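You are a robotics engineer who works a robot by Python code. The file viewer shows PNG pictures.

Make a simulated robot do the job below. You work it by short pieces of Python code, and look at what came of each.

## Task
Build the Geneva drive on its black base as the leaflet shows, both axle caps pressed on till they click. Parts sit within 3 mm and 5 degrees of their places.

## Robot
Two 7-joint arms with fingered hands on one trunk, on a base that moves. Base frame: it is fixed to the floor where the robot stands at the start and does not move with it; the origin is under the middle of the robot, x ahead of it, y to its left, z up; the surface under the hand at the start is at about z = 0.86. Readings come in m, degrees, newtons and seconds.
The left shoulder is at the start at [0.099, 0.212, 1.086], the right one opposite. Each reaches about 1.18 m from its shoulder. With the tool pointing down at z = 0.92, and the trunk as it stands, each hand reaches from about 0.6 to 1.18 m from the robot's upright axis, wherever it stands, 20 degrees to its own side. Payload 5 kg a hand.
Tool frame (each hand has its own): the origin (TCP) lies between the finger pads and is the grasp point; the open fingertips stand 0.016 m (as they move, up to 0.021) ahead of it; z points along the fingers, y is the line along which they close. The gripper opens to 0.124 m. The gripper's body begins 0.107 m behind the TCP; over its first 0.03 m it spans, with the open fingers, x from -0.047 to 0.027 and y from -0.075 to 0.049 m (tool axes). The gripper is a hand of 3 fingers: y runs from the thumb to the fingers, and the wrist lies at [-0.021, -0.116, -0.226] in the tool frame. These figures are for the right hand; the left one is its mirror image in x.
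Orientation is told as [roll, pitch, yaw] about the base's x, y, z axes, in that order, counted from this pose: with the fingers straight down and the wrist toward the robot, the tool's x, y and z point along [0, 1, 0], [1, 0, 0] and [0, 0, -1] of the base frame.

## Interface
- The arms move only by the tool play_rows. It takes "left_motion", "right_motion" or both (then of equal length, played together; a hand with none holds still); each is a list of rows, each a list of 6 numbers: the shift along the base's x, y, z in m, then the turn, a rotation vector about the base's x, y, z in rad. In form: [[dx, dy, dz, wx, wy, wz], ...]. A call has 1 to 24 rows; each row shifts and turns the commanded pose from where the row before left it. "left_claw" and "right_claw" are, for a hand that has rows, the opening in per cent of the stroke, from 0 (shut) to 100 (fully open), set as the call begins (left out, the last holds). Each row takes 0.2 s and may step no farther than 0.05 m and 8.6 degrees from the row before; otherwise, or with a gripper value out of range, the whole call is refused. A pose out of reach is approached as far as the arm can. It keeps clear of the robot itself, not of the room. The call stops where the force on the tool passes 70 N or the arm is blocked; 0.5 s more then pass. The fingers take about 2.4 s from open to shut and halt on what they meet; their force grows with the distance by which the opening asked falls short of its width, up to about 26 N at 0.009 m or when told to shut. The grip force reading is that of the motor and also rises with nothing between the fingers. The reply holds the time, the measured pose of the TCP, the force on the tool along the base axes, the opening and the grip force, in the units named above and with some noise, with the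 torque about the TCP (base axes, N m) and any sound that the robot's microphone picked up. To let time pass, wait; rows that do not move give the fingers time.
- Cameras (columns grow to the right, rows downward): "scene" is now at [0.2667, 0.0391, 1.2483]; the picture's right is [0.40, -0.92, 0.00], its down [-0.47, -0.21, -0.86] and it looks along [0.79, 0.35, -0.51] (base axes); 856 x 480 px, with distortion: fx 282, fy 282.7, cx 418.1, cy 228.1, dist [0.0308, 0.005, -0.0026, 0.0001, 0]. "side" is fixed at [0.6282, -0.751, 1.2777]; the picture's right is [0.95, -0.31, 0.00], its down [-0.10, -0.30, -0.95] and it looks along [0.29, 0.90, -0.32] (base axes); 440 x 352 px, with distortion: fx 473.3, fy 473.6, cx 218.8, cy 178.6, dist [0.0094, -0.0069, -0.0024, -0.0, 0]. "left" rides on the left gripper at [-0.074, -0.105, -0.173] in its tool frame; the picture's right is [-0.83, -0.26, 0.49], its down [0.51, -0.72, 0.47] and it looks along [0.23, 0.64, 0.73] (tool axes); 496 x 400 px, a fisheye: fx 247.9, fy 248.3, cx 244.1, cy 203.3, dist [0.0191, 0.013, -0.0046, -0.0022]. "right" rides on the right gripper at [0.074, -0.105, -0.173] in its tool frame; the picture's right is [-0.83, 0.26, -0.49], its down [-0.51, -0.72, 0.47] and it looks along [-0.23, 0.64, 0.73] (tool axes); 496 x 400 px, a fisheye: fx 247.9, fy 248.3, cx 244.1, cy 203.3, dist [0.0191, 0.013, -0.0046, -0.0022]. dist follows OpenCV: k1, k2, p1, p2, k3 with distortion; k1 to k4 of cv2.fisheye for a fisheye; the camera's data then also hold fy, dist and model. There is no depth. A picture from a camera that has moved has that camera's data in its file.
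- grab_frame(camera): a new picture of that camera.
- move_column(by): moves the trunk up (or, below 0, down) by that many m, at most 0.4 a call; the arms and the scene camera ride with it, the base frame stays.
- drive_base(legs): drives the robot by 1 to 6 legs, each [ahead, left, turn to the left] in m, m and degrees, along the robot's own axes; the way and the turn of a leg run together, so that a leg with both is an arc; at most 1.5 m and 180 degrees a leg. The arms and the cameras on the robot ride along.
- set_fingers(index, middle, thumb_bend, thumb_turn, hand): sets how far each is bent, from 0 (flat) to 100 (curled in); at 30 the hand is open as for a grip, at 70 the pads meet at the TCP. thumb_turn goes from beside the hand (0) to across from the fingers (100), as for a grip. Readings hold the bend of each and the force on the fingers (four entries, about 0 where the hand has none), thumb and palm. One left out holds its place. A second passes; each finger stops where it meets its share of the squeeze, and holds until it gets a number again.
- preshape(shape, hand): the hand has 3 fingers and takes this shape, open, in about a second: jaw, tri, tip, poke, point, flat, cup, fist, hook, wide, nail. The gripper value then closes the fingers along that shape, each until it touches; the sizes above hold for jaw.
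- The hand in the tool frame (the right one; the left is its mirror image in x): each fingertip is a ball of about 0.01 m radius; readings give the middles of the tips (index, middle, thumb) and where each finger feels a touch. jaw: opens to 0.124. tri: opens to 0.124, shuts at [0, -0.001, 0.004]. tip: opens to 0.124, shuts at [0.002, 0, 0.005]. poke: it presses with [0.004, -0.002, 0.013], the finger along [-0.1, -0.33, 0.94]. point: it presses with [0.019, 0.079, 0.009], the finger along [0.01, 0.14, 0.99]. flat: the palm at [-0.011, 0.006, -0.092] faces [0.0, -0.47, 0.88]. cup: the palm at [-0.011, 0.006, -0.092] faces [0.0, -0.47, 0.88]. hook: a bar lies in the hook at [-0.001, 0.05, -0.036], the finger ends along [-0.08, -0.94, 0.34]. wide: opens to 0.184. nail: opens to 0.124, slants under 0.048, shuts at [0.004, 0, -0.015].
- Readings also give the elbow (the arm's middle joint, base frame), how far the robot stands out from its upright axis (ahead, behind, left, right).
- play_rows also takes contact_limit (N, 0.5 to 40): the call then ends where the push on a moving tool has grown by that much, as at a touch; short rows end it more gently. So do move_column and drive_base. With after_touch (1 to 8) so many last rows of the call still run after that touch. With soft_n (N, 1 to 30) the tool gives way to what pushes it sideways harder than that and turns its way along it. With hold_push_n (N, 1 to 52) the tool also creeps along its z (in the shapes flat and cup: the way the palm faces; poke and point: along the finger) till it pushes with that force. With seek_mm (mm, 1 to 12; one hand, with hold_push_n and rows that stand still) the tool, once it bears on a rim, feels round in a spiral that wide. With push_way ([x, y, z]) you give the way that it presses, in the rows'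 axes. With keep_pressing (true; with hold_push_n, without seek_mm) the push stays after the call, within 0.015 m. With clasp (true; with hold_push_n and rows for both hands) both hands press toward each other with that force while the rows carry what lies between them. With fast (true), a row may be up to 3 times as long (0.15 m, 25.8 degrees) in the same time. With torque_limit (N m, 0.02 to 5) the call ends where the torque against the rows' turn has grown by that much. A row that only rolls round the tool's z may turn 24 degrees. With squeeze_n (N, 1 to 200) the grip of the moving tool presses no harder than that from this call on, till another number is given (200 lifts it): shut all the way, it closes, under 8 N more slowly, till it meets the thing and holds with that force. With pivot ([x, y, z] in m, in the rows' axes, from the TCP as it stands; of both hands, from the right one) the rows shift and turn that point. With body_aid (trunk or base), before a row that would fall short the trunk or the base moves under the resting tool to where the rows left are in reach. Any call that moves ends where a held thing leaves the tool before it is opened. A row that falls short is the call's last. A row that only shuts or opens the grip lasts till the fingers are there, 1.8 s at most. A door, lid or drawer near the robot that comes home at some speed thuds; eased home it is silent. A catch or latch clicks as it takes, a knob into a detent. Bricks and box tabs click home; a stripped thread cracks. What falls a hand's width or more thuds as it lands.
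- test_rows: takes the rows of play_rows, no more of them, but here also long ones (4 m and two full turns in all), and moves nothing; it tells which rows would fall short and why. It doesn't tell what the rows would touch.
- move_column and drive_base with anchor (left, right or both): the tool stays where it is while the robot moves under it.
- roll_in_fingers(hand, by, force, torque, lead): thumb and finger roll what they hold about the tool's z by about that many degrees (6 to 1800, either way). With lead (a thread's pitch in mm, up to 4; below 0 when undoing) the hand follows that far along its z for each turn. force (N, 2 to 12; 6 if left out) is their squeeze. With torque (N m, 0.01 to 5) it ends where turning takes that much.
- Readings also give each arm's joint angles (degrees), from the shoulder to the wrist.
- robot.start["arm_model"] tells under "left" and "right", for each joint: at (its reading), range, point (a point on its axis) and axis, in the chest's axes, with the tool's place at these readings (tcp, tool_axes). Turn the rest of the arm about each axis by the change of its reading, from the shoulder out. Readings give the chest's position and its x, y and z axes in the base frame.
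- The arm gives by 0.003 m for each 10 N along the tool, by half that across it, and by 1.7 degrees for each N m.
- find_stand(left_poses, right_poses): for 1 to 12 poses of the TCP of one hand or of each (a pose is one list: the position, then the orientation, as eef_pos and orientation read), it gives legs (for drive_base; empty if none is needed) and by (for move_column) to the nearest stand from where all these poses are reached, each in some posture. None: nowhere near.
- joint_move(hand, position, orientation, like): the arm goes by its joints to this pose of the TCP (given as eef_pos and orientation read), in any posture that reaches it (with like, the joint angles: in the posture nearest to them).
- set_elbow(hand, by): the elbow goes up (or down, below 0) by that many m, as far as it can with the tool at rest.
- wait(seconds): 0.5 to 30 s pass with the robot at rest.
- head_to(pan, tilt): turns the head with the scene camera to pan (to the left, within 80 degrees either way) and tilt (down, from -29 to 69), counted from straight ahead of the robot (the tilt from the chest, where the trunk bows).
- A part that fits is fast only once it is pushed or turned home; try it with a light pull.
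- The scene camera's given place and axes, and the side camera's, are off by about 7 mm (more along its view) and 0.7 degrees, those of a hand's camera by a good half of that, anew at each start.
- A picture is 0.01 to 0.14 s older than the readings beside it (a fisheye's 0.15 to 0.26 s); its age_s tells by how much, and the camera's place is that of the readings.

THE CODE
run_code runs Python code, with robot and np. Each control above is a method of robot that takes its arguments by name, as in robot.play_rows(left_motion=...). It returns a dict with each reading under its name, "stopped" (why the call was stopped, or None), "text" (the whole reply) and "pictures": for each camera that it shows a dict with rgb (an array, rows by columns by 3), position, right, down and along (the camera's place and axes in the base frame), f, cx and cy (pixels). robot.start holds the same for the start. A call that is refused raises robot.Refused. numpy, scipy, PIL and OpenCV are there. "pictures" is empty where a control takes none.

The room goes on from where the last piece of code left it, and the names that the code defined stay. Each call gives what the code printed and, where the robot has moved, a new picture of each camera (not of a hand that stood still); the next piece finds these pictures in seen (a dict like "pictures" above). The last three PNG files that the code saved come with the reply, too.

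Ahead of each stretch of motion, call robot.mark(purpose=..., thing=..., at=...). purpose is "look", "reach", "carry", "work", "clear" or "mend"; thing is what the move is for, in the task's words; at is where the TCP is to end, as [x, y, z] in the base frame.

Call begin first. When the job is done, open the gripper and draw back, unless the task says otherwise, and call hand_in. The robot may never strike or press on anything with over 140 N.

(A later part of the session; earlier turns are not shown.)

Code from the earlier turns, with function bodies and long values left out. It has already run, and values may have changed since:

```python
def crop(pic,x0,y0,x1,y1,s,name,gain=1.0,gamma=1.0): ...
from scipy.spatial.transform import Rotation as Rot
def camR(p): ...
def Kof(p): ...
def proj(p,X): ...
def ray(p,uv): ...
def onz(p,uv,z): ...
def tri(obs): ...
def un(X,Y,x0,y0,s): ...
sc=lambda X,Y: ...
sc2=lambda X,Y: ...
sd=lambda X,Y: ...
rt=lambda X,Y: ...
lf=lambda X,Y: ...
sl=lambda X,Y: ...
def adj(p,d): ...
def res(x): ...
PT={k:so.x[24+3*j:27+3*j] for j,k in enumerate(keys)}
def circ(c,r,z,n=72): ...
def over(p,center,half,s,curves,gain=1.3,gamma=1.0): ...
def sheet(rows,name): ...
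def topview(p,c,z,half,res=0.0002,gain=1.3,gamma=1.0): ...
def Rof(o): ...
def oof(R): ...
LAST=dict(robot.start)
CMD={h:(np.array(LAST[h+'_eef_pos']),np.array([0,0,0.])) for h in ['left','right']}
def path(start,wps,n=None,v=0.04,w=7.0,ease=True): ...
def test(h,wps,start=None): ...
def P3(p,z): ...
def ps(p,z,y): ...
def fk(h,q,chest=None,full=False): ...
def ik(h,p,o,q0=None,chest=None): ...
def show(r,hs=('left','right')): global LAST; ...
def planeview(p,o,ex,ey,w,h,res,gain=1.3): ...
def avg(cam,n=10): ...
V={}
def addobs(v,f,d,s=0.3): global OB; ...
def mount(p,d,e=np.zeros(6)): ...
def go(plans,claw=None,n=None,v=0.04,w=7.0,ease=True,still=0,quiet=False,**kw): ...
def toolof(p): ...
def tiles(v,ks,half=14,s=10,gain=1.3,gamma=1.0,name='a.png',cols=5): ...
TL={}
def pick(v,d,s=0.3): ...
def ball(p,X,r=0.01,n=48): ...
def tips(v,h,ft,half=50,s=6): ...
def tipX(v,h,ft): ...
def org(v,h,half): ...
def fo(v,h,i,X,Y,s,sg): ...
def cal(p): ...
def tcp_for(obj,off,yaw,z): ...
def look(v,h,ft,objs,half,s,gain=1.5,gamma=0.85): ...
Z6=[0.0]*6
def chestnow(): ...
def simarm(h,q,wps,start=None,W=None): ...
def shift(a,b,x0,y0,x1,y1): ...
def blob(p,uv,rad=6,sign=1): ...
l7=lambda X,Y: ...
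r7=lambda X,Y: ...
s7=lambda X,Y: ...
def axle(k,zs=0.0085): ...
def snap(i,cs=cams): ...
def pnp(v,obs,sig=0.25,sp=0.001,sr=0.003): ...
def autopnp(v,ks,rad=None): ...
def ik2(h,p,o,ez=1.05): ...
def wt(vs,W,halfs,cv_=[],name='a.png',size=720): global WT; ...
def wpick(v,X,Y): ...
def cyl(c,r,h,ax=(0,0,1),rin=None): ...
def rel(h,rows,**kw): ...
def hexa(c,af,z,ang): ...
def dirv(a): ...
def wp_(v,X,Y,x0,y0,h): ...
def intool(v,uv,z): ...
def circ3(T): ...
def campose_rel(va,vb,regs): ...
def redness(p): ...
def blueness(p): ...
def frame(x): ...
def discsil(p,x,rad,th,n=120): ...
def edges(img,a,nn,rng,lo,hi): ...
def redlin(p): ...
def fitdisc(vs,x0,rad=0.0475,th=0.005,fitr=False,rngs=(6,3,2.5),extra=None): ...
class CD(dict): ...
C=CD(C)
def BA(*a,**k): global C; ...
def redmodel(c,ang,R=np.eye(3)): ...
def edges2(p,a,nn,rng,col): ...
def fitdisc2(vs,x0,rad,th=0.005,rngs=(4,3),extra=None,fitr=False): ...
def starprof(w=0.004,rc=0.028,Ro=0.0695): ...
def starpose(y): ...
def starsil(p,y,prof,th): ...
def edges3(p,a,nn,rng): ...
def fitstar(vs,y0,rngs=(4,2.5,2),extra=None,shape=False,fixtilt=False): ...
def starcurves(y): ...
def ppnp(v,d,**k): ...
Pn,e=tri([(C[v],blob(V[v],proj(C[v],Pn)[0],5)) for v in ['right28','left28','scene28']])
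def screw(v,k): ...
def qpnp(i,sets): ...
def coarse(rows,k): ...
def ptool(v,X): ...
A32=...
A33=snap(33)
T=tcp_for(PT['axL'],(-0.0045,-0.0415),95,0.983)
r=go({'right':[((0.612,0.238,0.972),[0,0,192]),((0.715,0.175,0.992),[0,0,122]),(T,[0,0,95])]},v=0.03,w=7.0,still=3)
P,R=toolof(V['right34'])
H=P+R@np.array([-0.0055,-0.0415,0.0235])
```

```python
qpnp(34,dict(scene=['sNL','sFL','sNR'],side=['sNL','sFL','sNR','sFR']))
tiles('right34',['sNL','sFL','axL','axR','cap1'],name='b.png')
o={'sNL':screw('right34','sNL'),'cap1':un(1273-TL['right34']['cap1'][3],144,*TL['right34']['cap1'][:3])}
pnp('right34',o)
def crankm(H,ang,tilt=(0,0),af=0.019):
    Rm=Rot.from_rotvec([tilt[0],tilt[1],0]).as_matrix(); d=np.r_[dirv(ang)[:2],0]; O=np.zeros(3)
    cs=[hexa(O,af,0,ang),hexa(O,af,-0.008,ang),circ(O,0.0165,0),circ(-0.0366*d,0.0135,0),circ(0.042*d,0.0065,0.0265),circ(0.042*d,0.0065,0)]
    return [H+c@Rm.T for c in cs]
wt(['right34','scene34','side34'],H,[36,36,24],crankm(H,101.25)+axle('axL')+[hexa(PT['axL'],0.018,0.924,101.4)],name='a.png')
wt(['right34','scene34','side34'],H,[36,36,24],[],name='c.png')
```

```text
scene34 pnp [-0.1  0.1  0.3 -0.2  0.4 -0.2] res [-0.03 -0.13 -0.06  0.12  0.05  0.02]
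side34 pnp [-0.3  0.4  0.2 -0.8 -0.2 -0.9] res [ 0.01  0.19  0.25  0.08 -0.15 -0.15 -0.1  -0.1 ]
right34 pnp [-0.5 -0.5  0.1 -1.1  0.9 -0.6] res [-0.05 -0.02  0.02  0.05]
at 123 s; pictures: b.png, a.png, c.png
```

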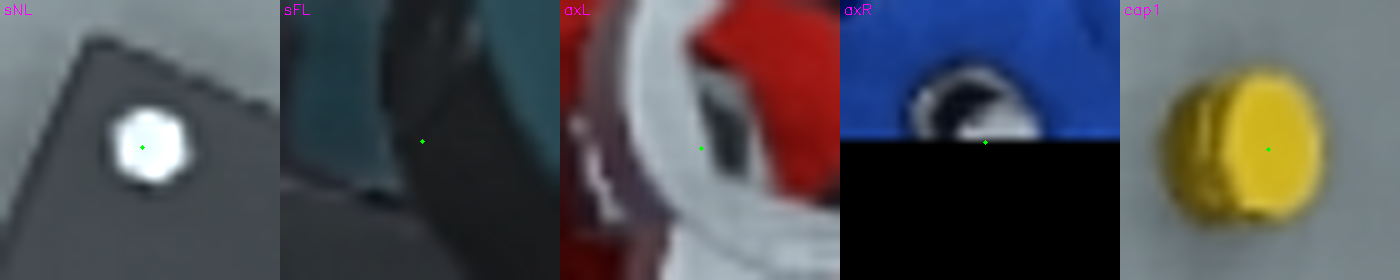

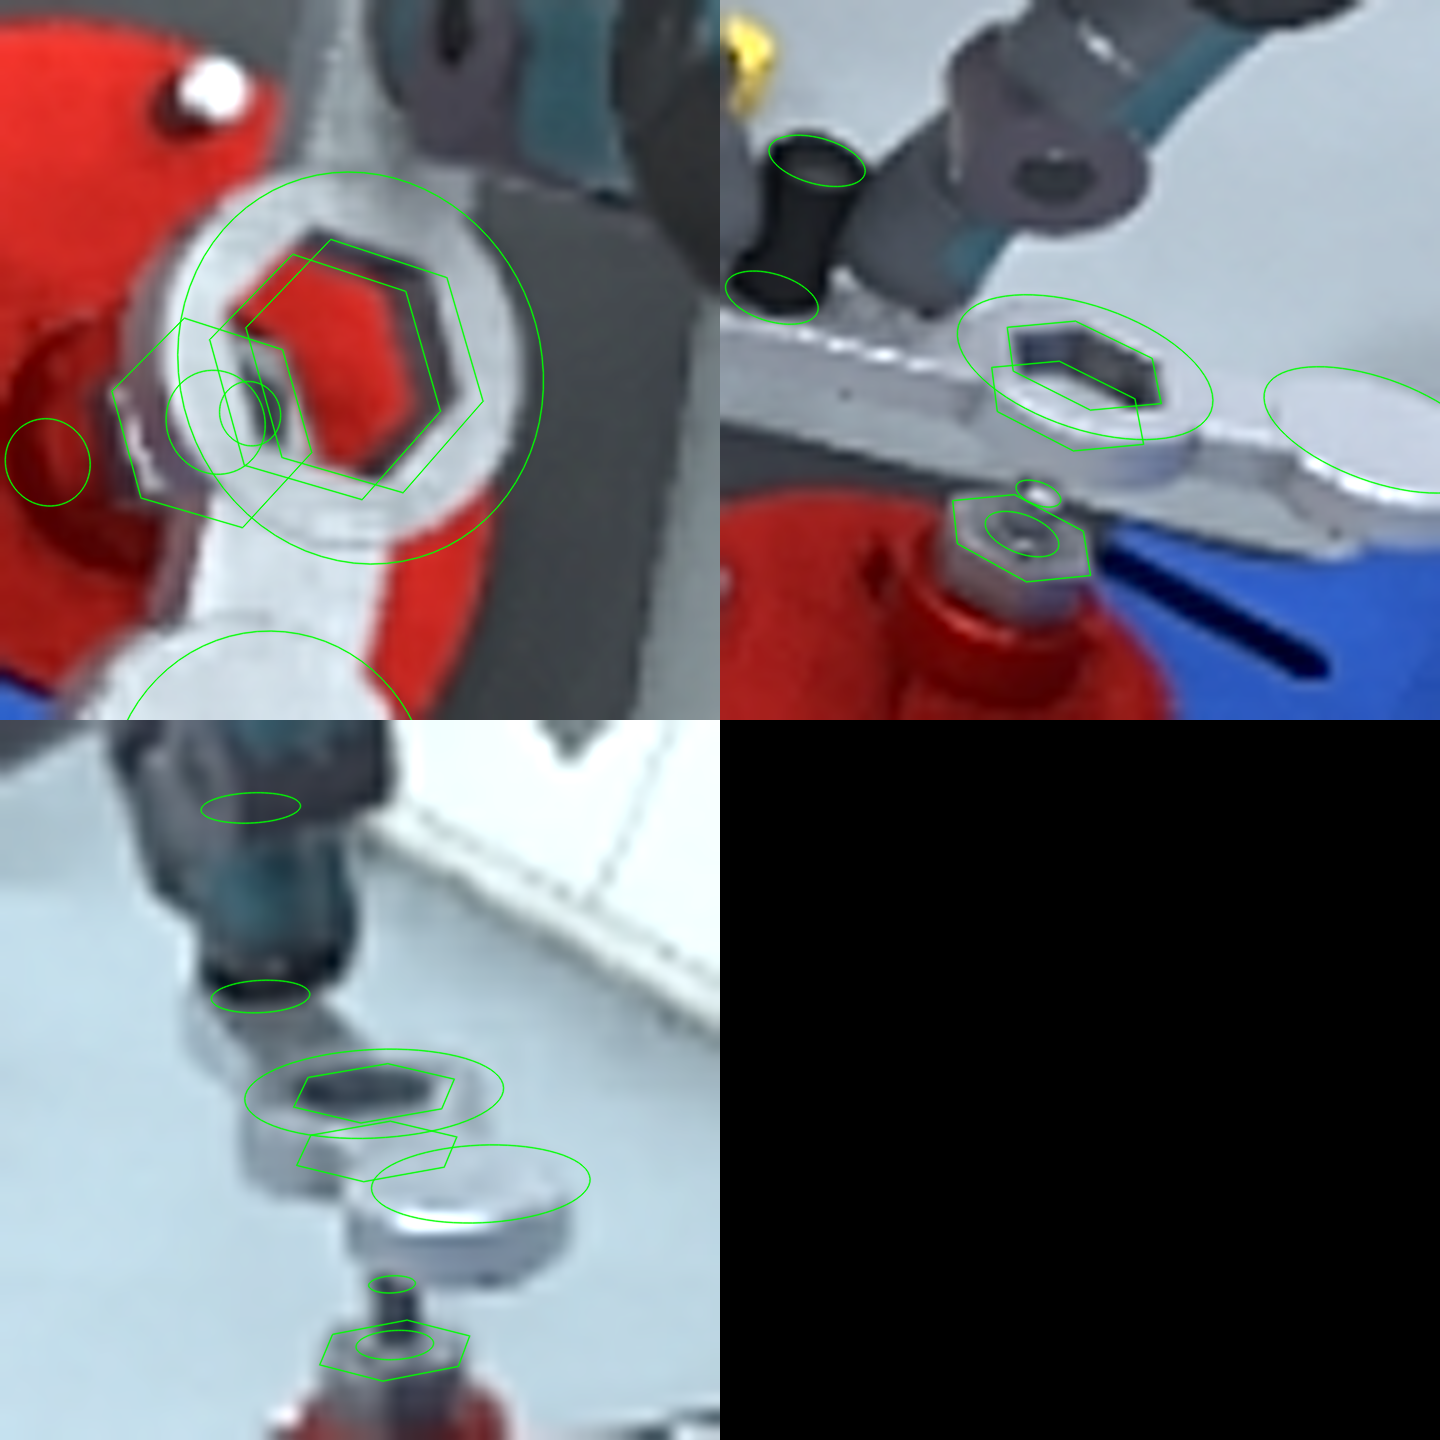

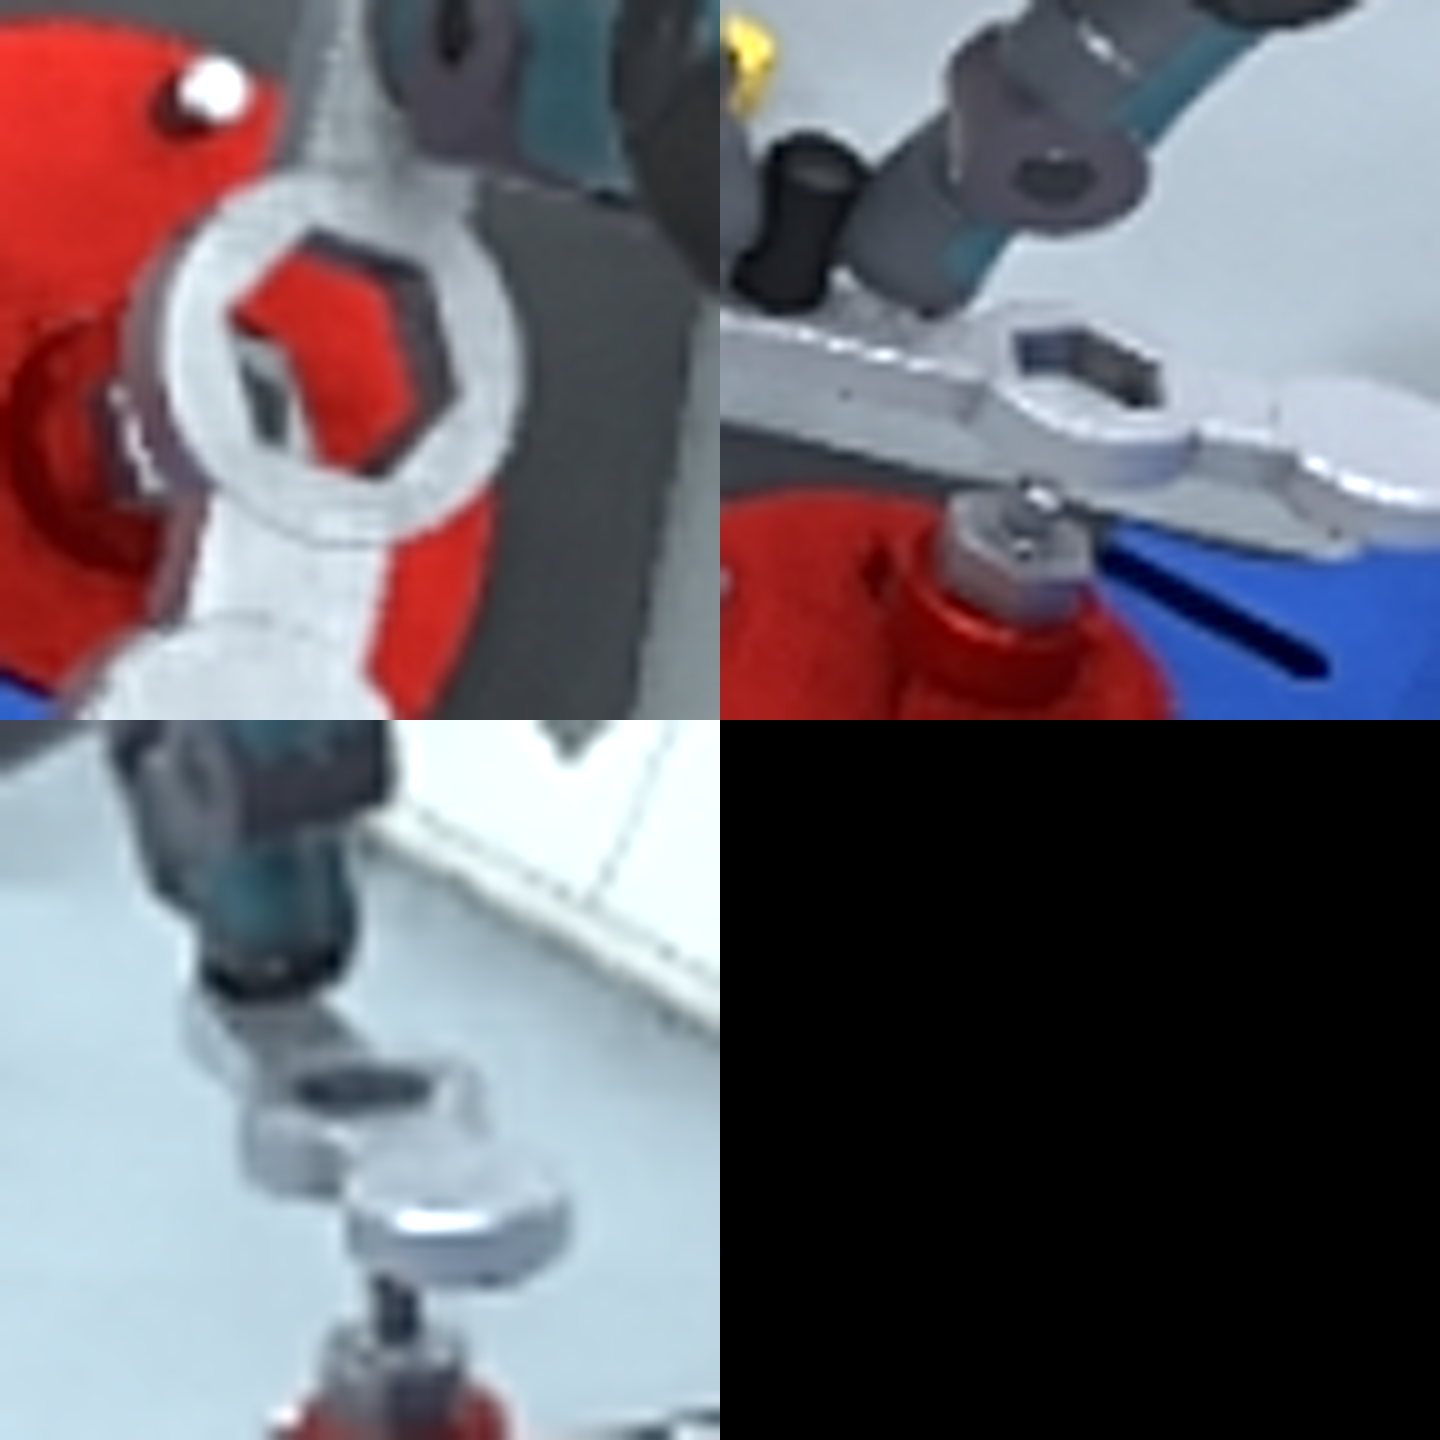

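```python
obsH={'right34':wpick('right34',344,354),'scene34':wpick('scene34',1087,369),'side34':wpick('side34',362,1092)}
Hm,res=tri([(C[v],u) for v,u in obsH.items()]); print('hole',Hm,res,'rel axL',(Hm-PT['axL'])*1000)
vr=[wpick('right34',*q) for q in [(312,228),(425,266),(461,385),(388,482),(260,447),(224,318)]]
Xv=np.array([onz(C['right34'],u,Hm[2]) for u in vr]); c=Xv.mean(0); d=Xv-c
print(c,np.round(np.degrees(np.arctan2(d[:,1],d[:,0]))%60,1),np.round(np.hypot(d[:,0],d[:,1])*1000*np.sqrt(3),1))
cw0=Hm-0.0366*np.r_[dirv(101.25)[:2],0]
wt(['right34','scene34','side34'],cw0,[30,30,20],crankm(Hm,101.25),name='a.png')
```

```text
hole [0.7626 0.1051 0.96  ] [array([0.3, 0.5]), array([-0.2,  0.1]), array([-0.2, -0. ])] rel axL [-2.8898  0.6016 26.7675]
[0.7624 0.1054 0.96  ] [10.7 12.  13.2 13.5 11.3 12.5] [18.8 18.7 18.4 19.2 19.2 19. ]
at 123 s; pictures: a.png
```

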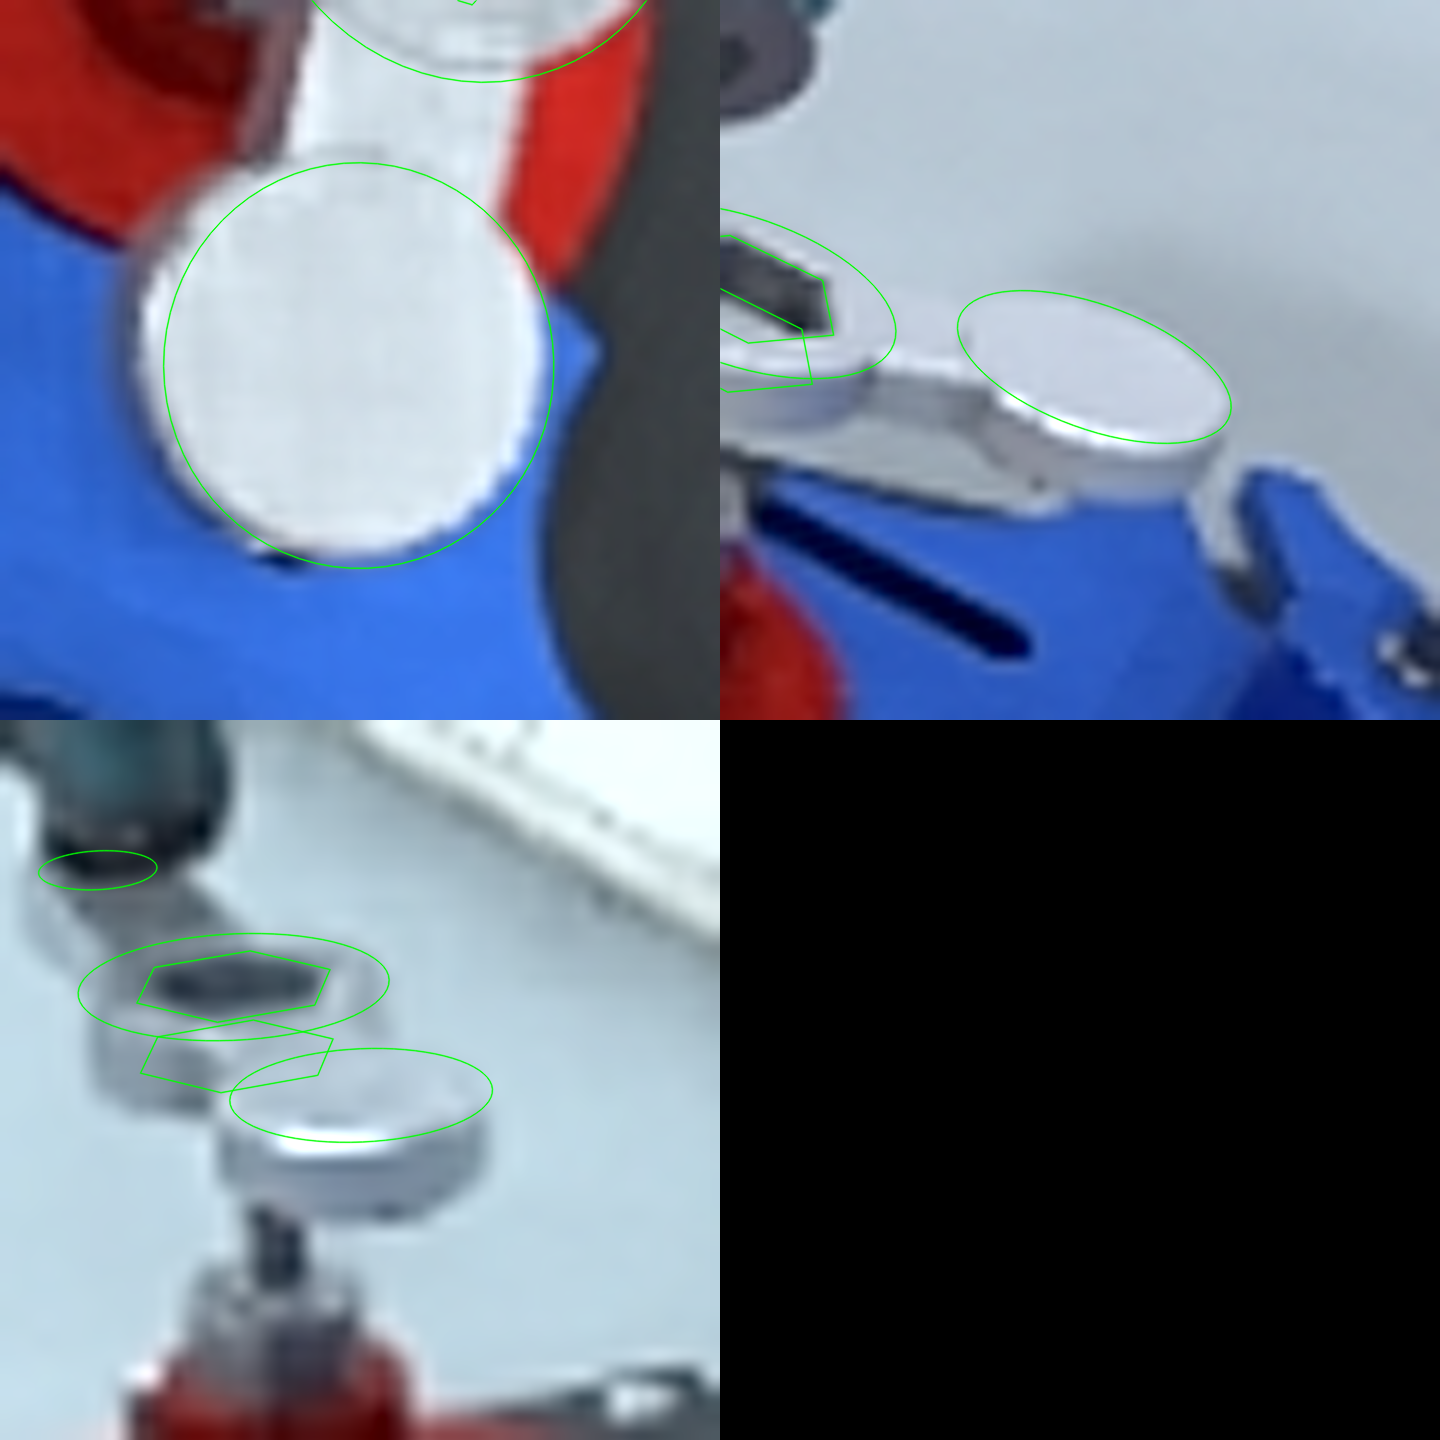

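```python
Cw,res=tri([(C[v],wpick(v,*u)) for v,u in {'right34':(343,352),'scene34':(1095,372),'side34':(351,1106)}.items()]); print(Cw,res)
d=Hm-Cw; print(np.degrees(np.arctan2(d[1],d[0])),np.linalg.norm(d),np.degrees(np.arcsin(d[2]/np.linalg.norm(d))))
print(ptool('right34',Hm),ptool('right34',Cw)); print(toolof(V['right34'])[0],CMD['right'])
```

```text
[0.7686 0.0691 0.9593] [array([0. , 0.6]), array([-0.4,  0.2]), array([-0. , -0.2])]
99.45075889697765 0.03656629293309779 1.0806616190631892
[-0.0042 -0.0411  0.0229] [-0.0071 -0.0775  0.0237]
[0.7557 0.1465 0.9829] (array([0.7574, 0.1455, 0.983 ]), array([ 0.,  0., 95.]))
at 123 s; pictures: none, as the robot has not moved
```

```python
p0=CMD['right'][0]
T1=p0+[0.0016,-0.0004,-0.024]
r=go({'right':[(p0+[0.0016,-0.0004,-0.012],[0,0,96]),(T1,[0,0,96])]},n=7,still=3,contact_limit=4)
snap(35)
qpnp(35,dict(scene=['sNL','sFL','sNR'],side=['sNL','sFL','sNR','sFR']))
tiles('right35',['sNL','sFL','axL','axR','cap1'],name='b.png')
H=np.r_[PT['axL'][:2],Hm[2]-0.024]
wt(['right35','scene35','side35'],H,[36,36,24],[],name='c.png')
```

```text
t 125.3 stopped None
  right_eef_pos: [0.7591, 0.1457, 0.9588]
  right_orientation: [0.2, 0.4, 95.7]
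  right_ft_force: [-0.4, 0.0, -0.7]
  right_mean force: [0.16, -0.42, -0.62]
  right_ft_torque: [0.0, -0.02, 0.01]
  right_gripper_width: 0.0097
  right_grip_force: 17.8
  right_shape: tip
  right_bend: [66.0, 100.0, 67.0, 100.0]
  right_finger forces: [15.4, 0.0, 0.0, 0.0, 15.5, 0.0]
  right_fingertips: [[0.0026, 0.0136, 0.0048], [-0.0123, -0.0026, -0.0716], [-0.0008, -0.0151, 0.0035]]
  right_touch: [[0.0018, 0.008, 0.0052], -, [0.0005, -0.0057, 0.0031]]
  right_joint angles: [145.2, 43.4, -103.0, 107.2, 120.3, -53.3, -29.0]
  right_elbow: [0.6262, -0.3771, 1.203]
  right joints allow a turn about the tool's z of: [200.0, -150.0]
scene35 pnp [-0.1  0.1  0.3 -0.3  0.3 -0.3] res [-0.04 -0.14 -0.05  0.13  0.05  0.01]
side35 pnp [-0.3  0.4  0.2 -0.8 -0.3 -0.8] res [ 0.03  0.19  0.23  0.07 -0.15 -0.14 -0.09 -0.1 ]
at 125 s; pictures: scene, right, side, b.png, c.png
```

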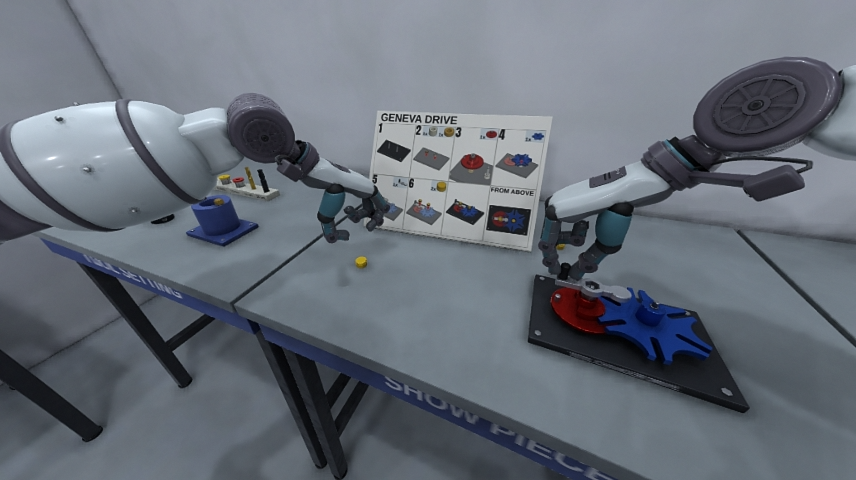

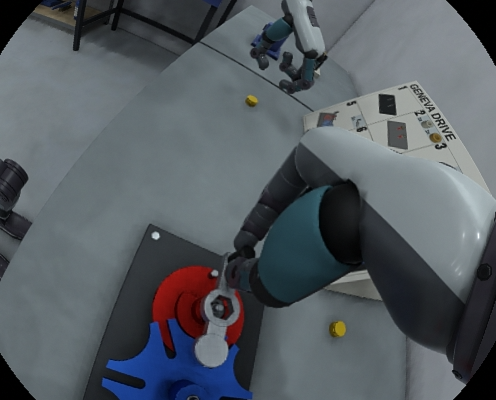

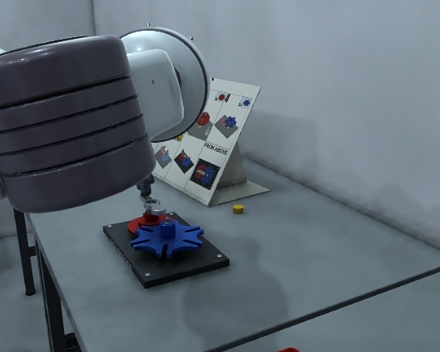

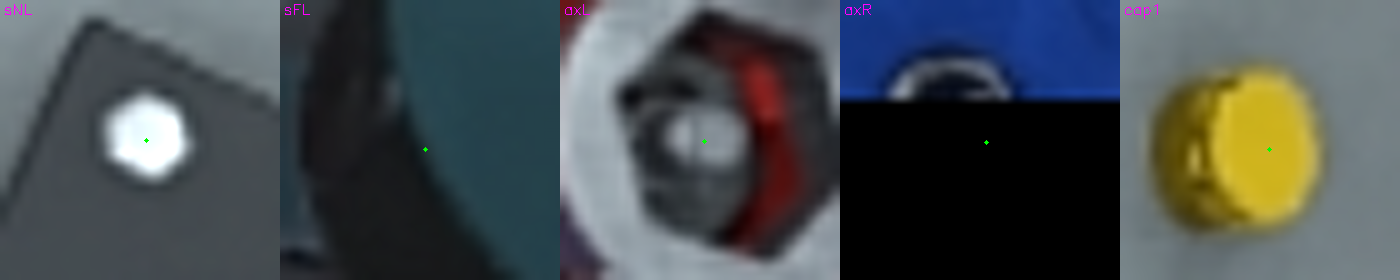

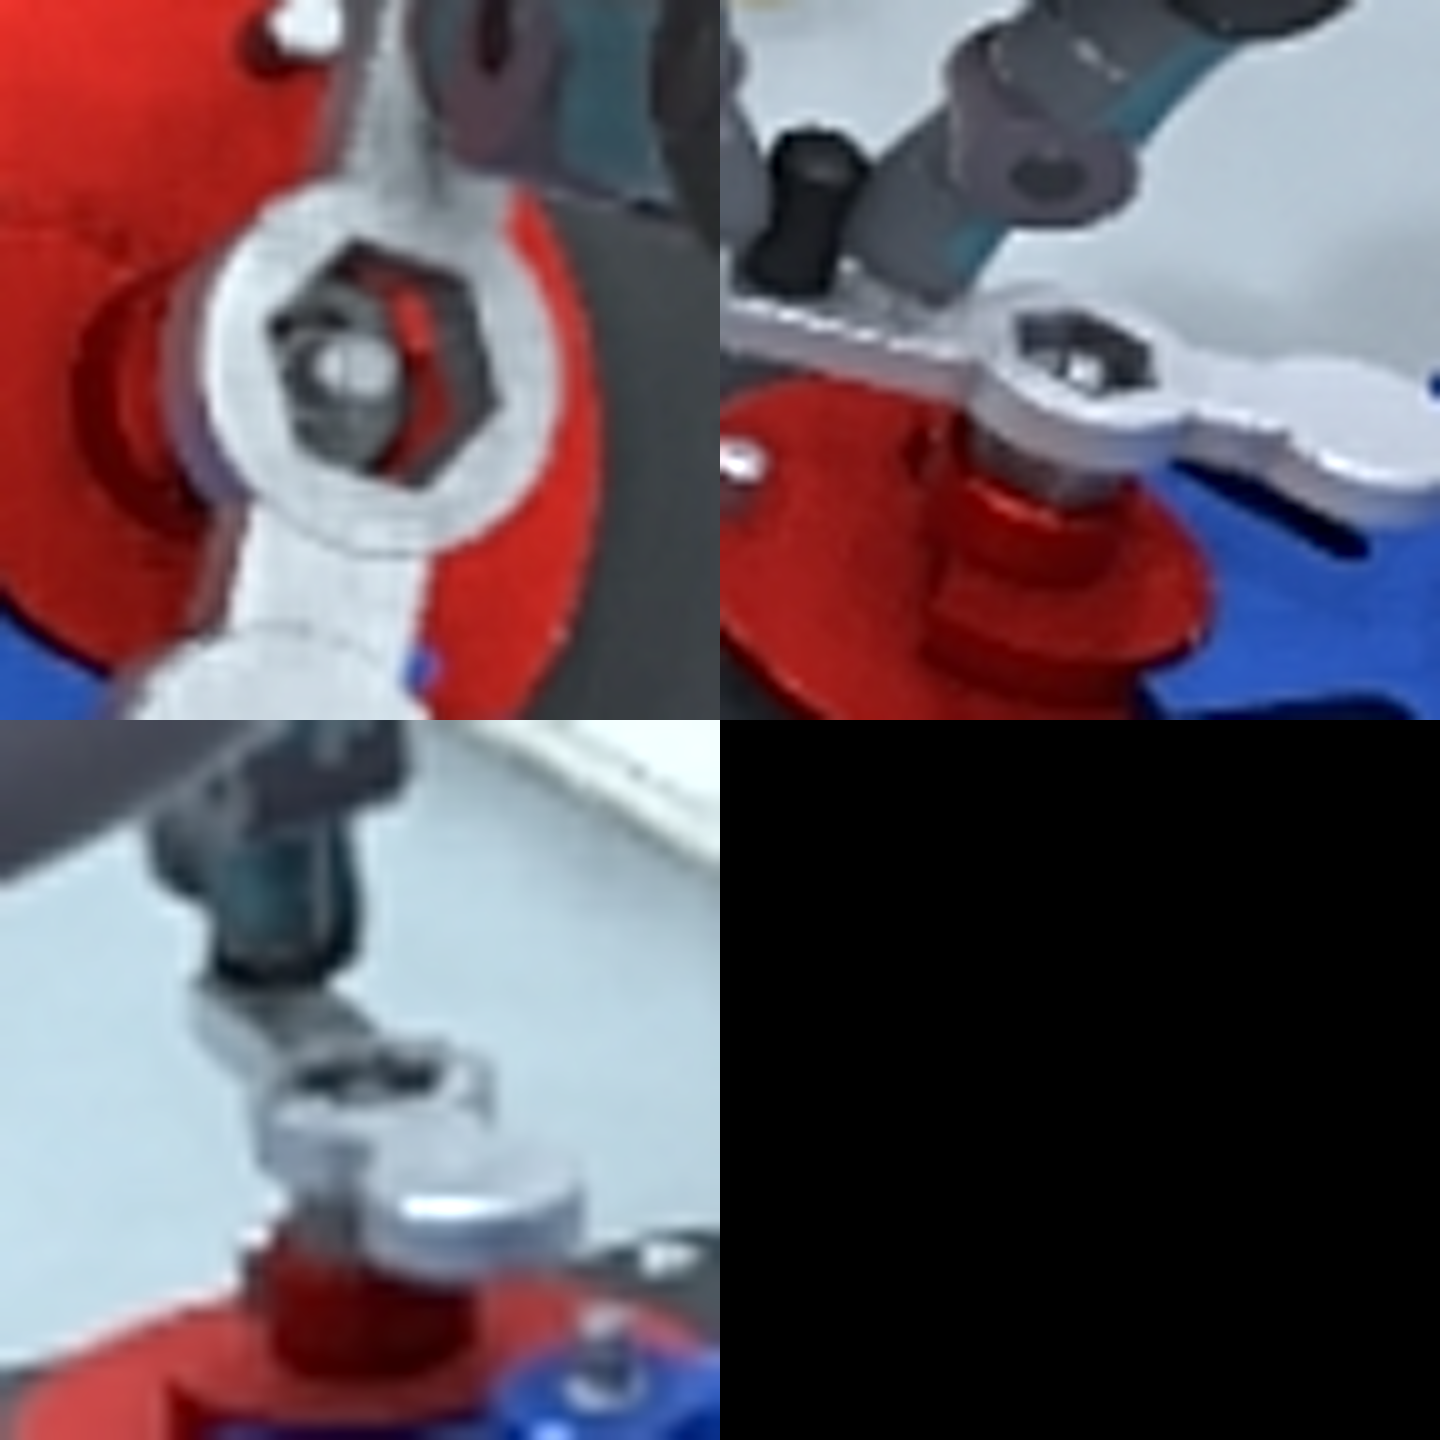

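```python
o={'sNL':screw('right35','sNL'),'axL':wpick('right35',360,368),'cap1':un(1267-TL['right35']['cap1'][3],146,*TL['right35']['cap1'][:3])}
ob={v:wpick(v,*u) for v,u in {'right35':(384,364),'scene35':(1086,354),'side35':(368,1076)}.items()}
pnp('right35',o)
Hm2,res=tri([(C[v],u) for v,u in ob.items()]); print('hole',Hm2,res,'rel axL',(Hm2-PT['axL'])*1000)
wt(['right35','scene35','side35'],H,[36,36,24],crankm(Hm2,101.25)[:4]+axle('axL')[:1]+[hexa(PT['axL'],0.018,0.924,101.4)],name='a.png')
```

```text
right35 pnp [-0.6 -0.4 -0.2  0.  -2.  -0.5] res [ 0.08  0.06 -0.16 -0.03  0.13 -0.01]
hole [0.7663 0.1046 0.9369] [array([0.1, 0.2]), array([-0.1, -0.1]), array([-0.1,  0.1])] rel axL [0.7416 0.0554 3.6588]
at 125 s; pictures: a.png
```

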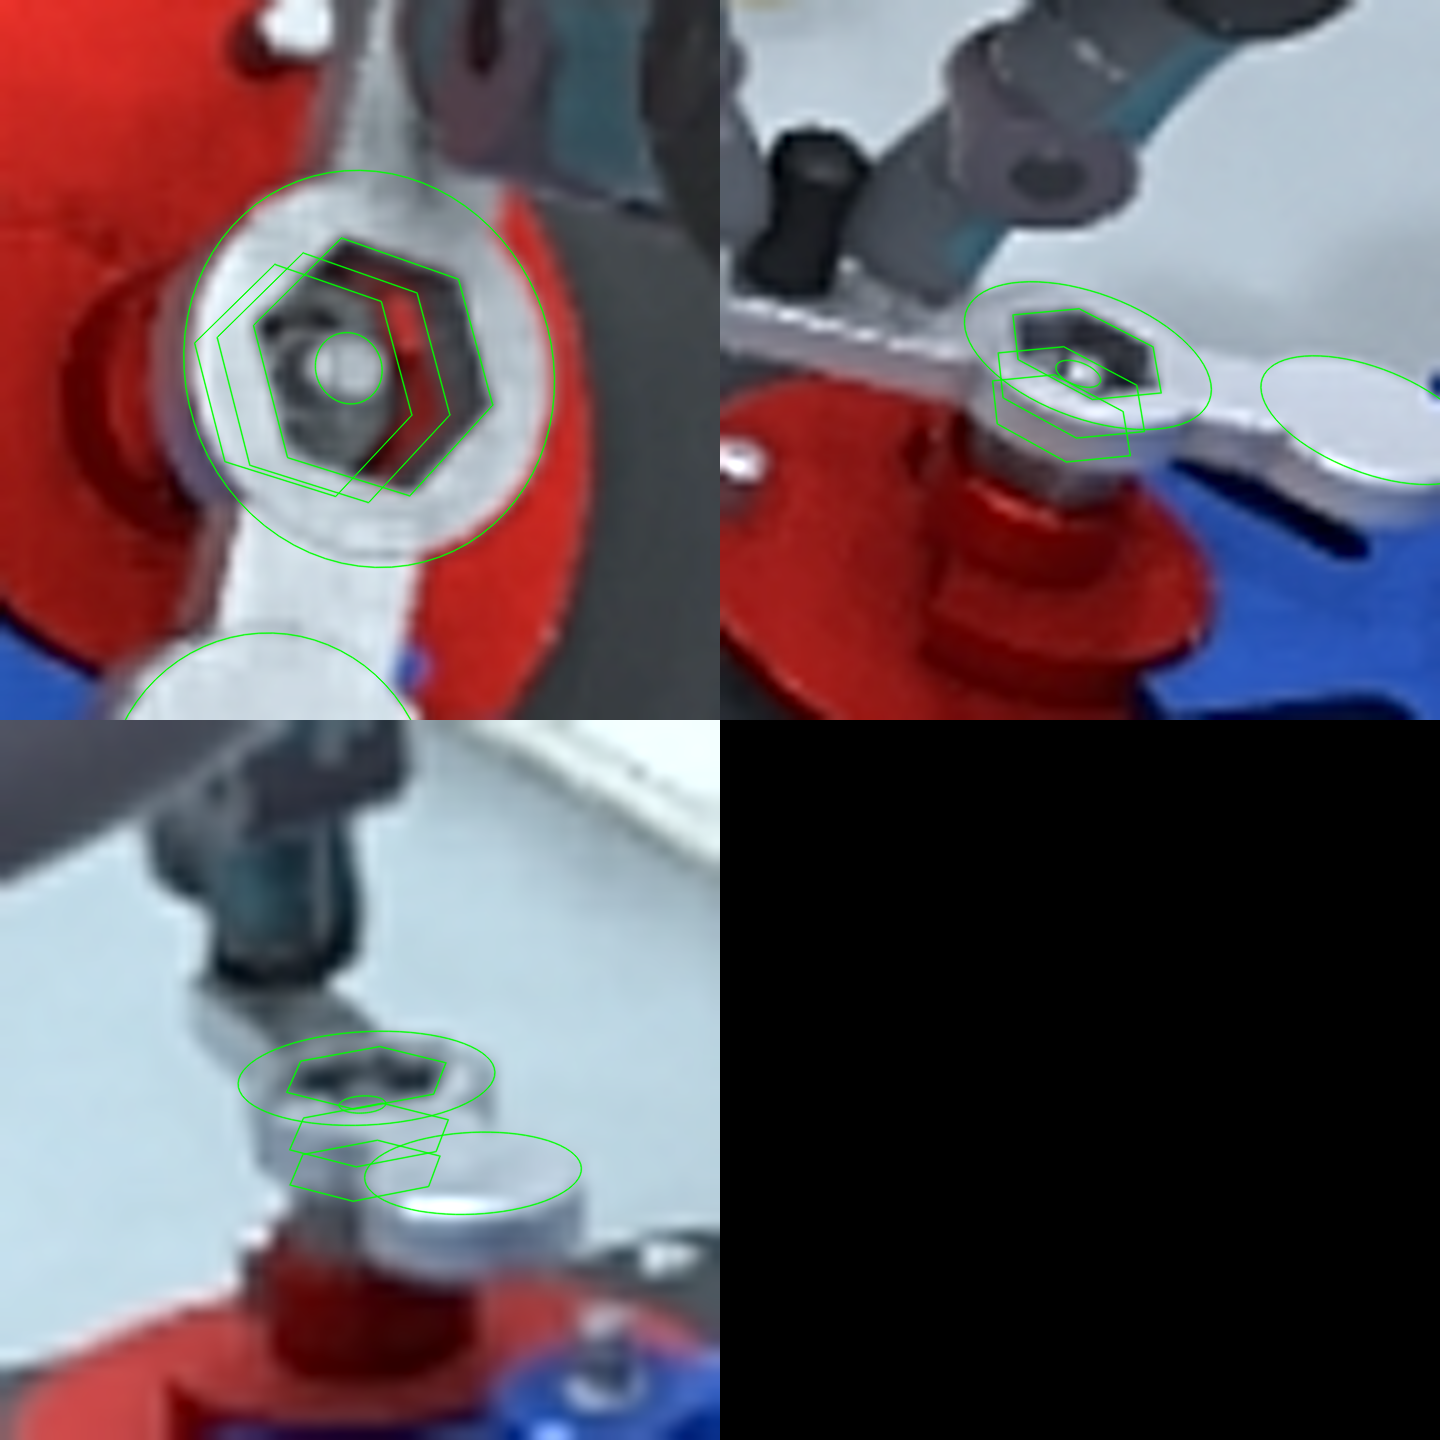

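```python
rows=[[-0.0005,0,-0.002],[-0.0001,0,-0.002]]+[[0,0,-0.002]]*7
r=rel('right',rows+[Z6]*2,contact_limit=2.5)
snap(36)
qpnp(36,dict(scene=['sNL','sFL','sNR'],side=['sNL','sFL','sNR','sFR']))
H=np.r_[PT['axL'][:2],0.9225]
wt(['right36','scene36','side36'],H,[60,45,36],[],name='c.png')
```

```text
t 127.7 stopped stopped in row 9 (right hand): the force on the tool changed by as much as was asked; the commanded pose now lies on the row's line, as far along as the tool got
  right_eef_pos: [0.7571, 0.1458, 0.9434]
  right_orientation: [0.2, 0.5, 95.7]
  right_ft_force: [-0.4, 0.6, 0.8]
  right_ft_torque: [0.02, 0.01, -0.04]
  right_gripper_width: 0.0102
  right_grip_force: 18.0
  right_shape: tip
  right_bend: [67.0, 100.0, 67.0, 100.0]
  right_finger forces: [16.3, 0.0, 0.1, 0.1, 16.4, 0.1]
  right_fingertips: [[0.0038, 0.0142, 0.0056], [-0.0123, -0.0026, -0.0716], [0.001, -0.0132, 0.0029]]
  right_touch: [[0.0015, 0.0079, 0.0055], -, [0.0013, -0.0057, 0.0041]]
  right_joint angles: [144.9, 43.4, -104.0, 107.7, 119.7, -52.1, -29.2]
  right_elbow: [0.6272, -0.3746, 1.2002]
  right joints allow a turn about the tool's z of: [200.0, -160.0]
  stopped in row 9 (right hand): the force on the tool changed by as much as was asked; the commanded pose now lies on the row's line, as far along as the tool got
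scene36 pnp [ 0.   0.1  0.2  0.1  0.2 -0.6] res [-0.01 -0.12 -0.04  0.09  0.03  0.03]
side36 pnp [-0.3  0.4  0.2 -0.7 -0.3 -0.8] res [ 0.02  0.19  0.23  0.06 -0.15 -0.14 -0.08 -0.1 ]
at 128 s; pictures: scene, right, side, c.png
```

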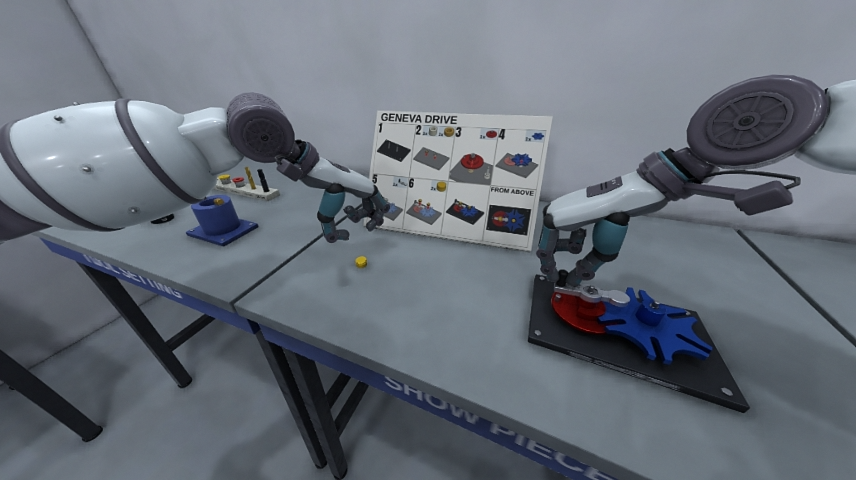

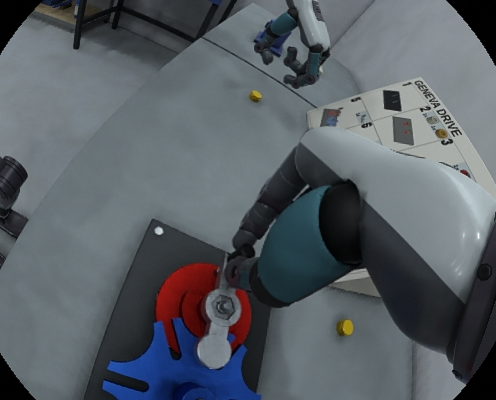

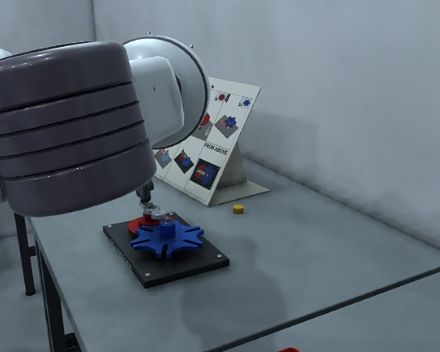

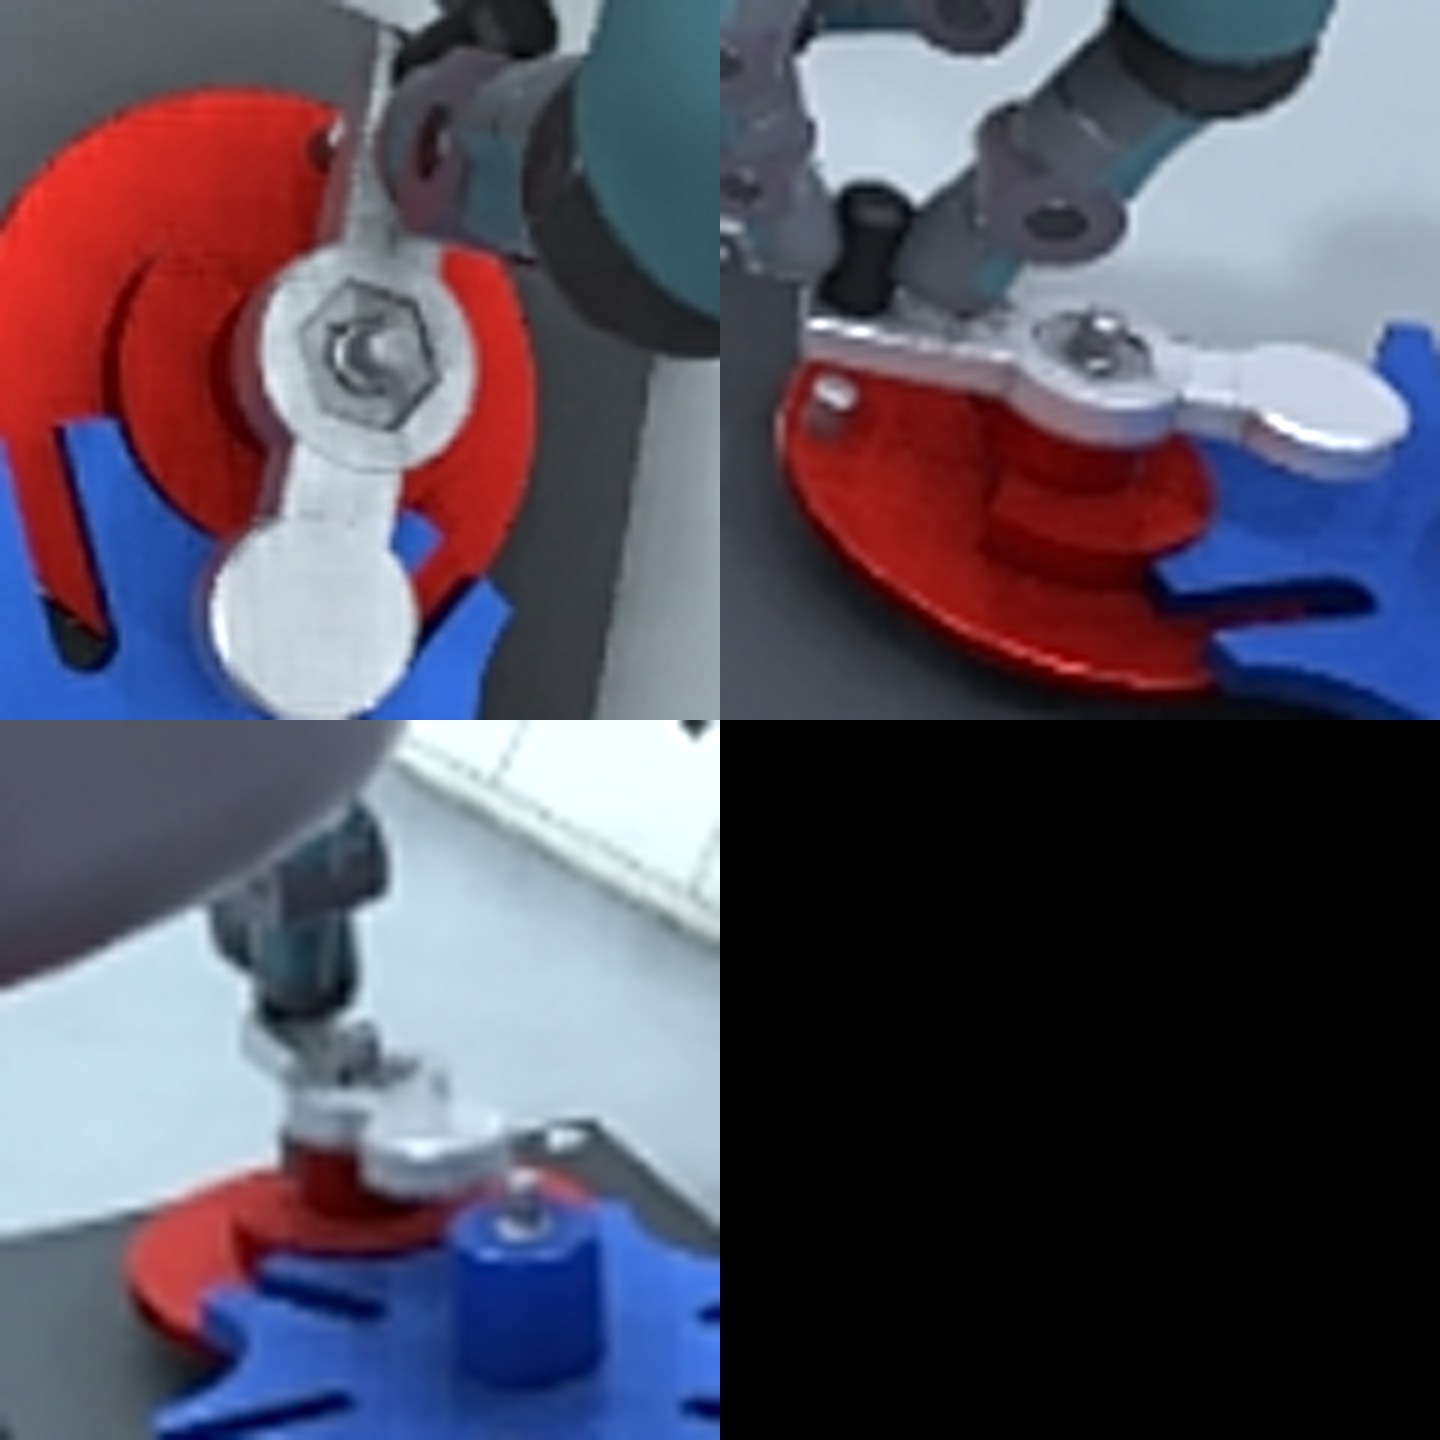

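```python
ob={v:wpick(v,*u) for v,u in {'right36':(313,620),'scene36':(1326,394),'side36':(437,1128)}.items()}
oh={v:wpick(v,*u) for v,u in {'right36':(367,357),'scene36':(1094,352)}.items()}
pnp('right36',{'sNL':screw('right36','sNL'),'axL':wpick('right36',392,346)})
Cw,res=tri([(C[v],u) for v,u in ob.items()]); print(Cw,res)
Hh,res=tri([(C[v],u) for v,u in oh.items()]); print(Hh,res)
d=PT['axL']-Cw; print(np.degrees(np.arctan2(d[1],d[0])))
d=Hh-Cw; print(np.degrees(np.arctan2(d[1],d[0])))
wt(['right36','scene36','side36'],H,[60,45,36],crankm(np.r_[PT['axL'][:2],0.9235],101.25)+[circ(Pn,0.003,Pn[2])],name='a.png')
print(LAST['left_eef_pos'],LAST['left_joint angles'],LAST['left_elbow'])
```

```text
right36 pnp [ 0.4 -0.3  0.2 -1.2 -0.7  0.6] res [-0.08  0.03  0.07 -0.01]
[0.7731 0.0678 0.928 ] [array([0. , 0.8]), array([-0.4,  0. ]), array([-0.1, -0.1])]
[0.7657 0.1039 0.9254] [array([-0.1,  0.1]), array([-0.1, -0.1])]
101.63023136651566
101.55920408635085
[0.675, 0.5235, 0.9322] [107.9, 79.1, -60.9, 118.6, 85.5, -65.2, 11.1] [0.1714, 0.747, 1.0652]
at 128 s; pictures: a.png
```

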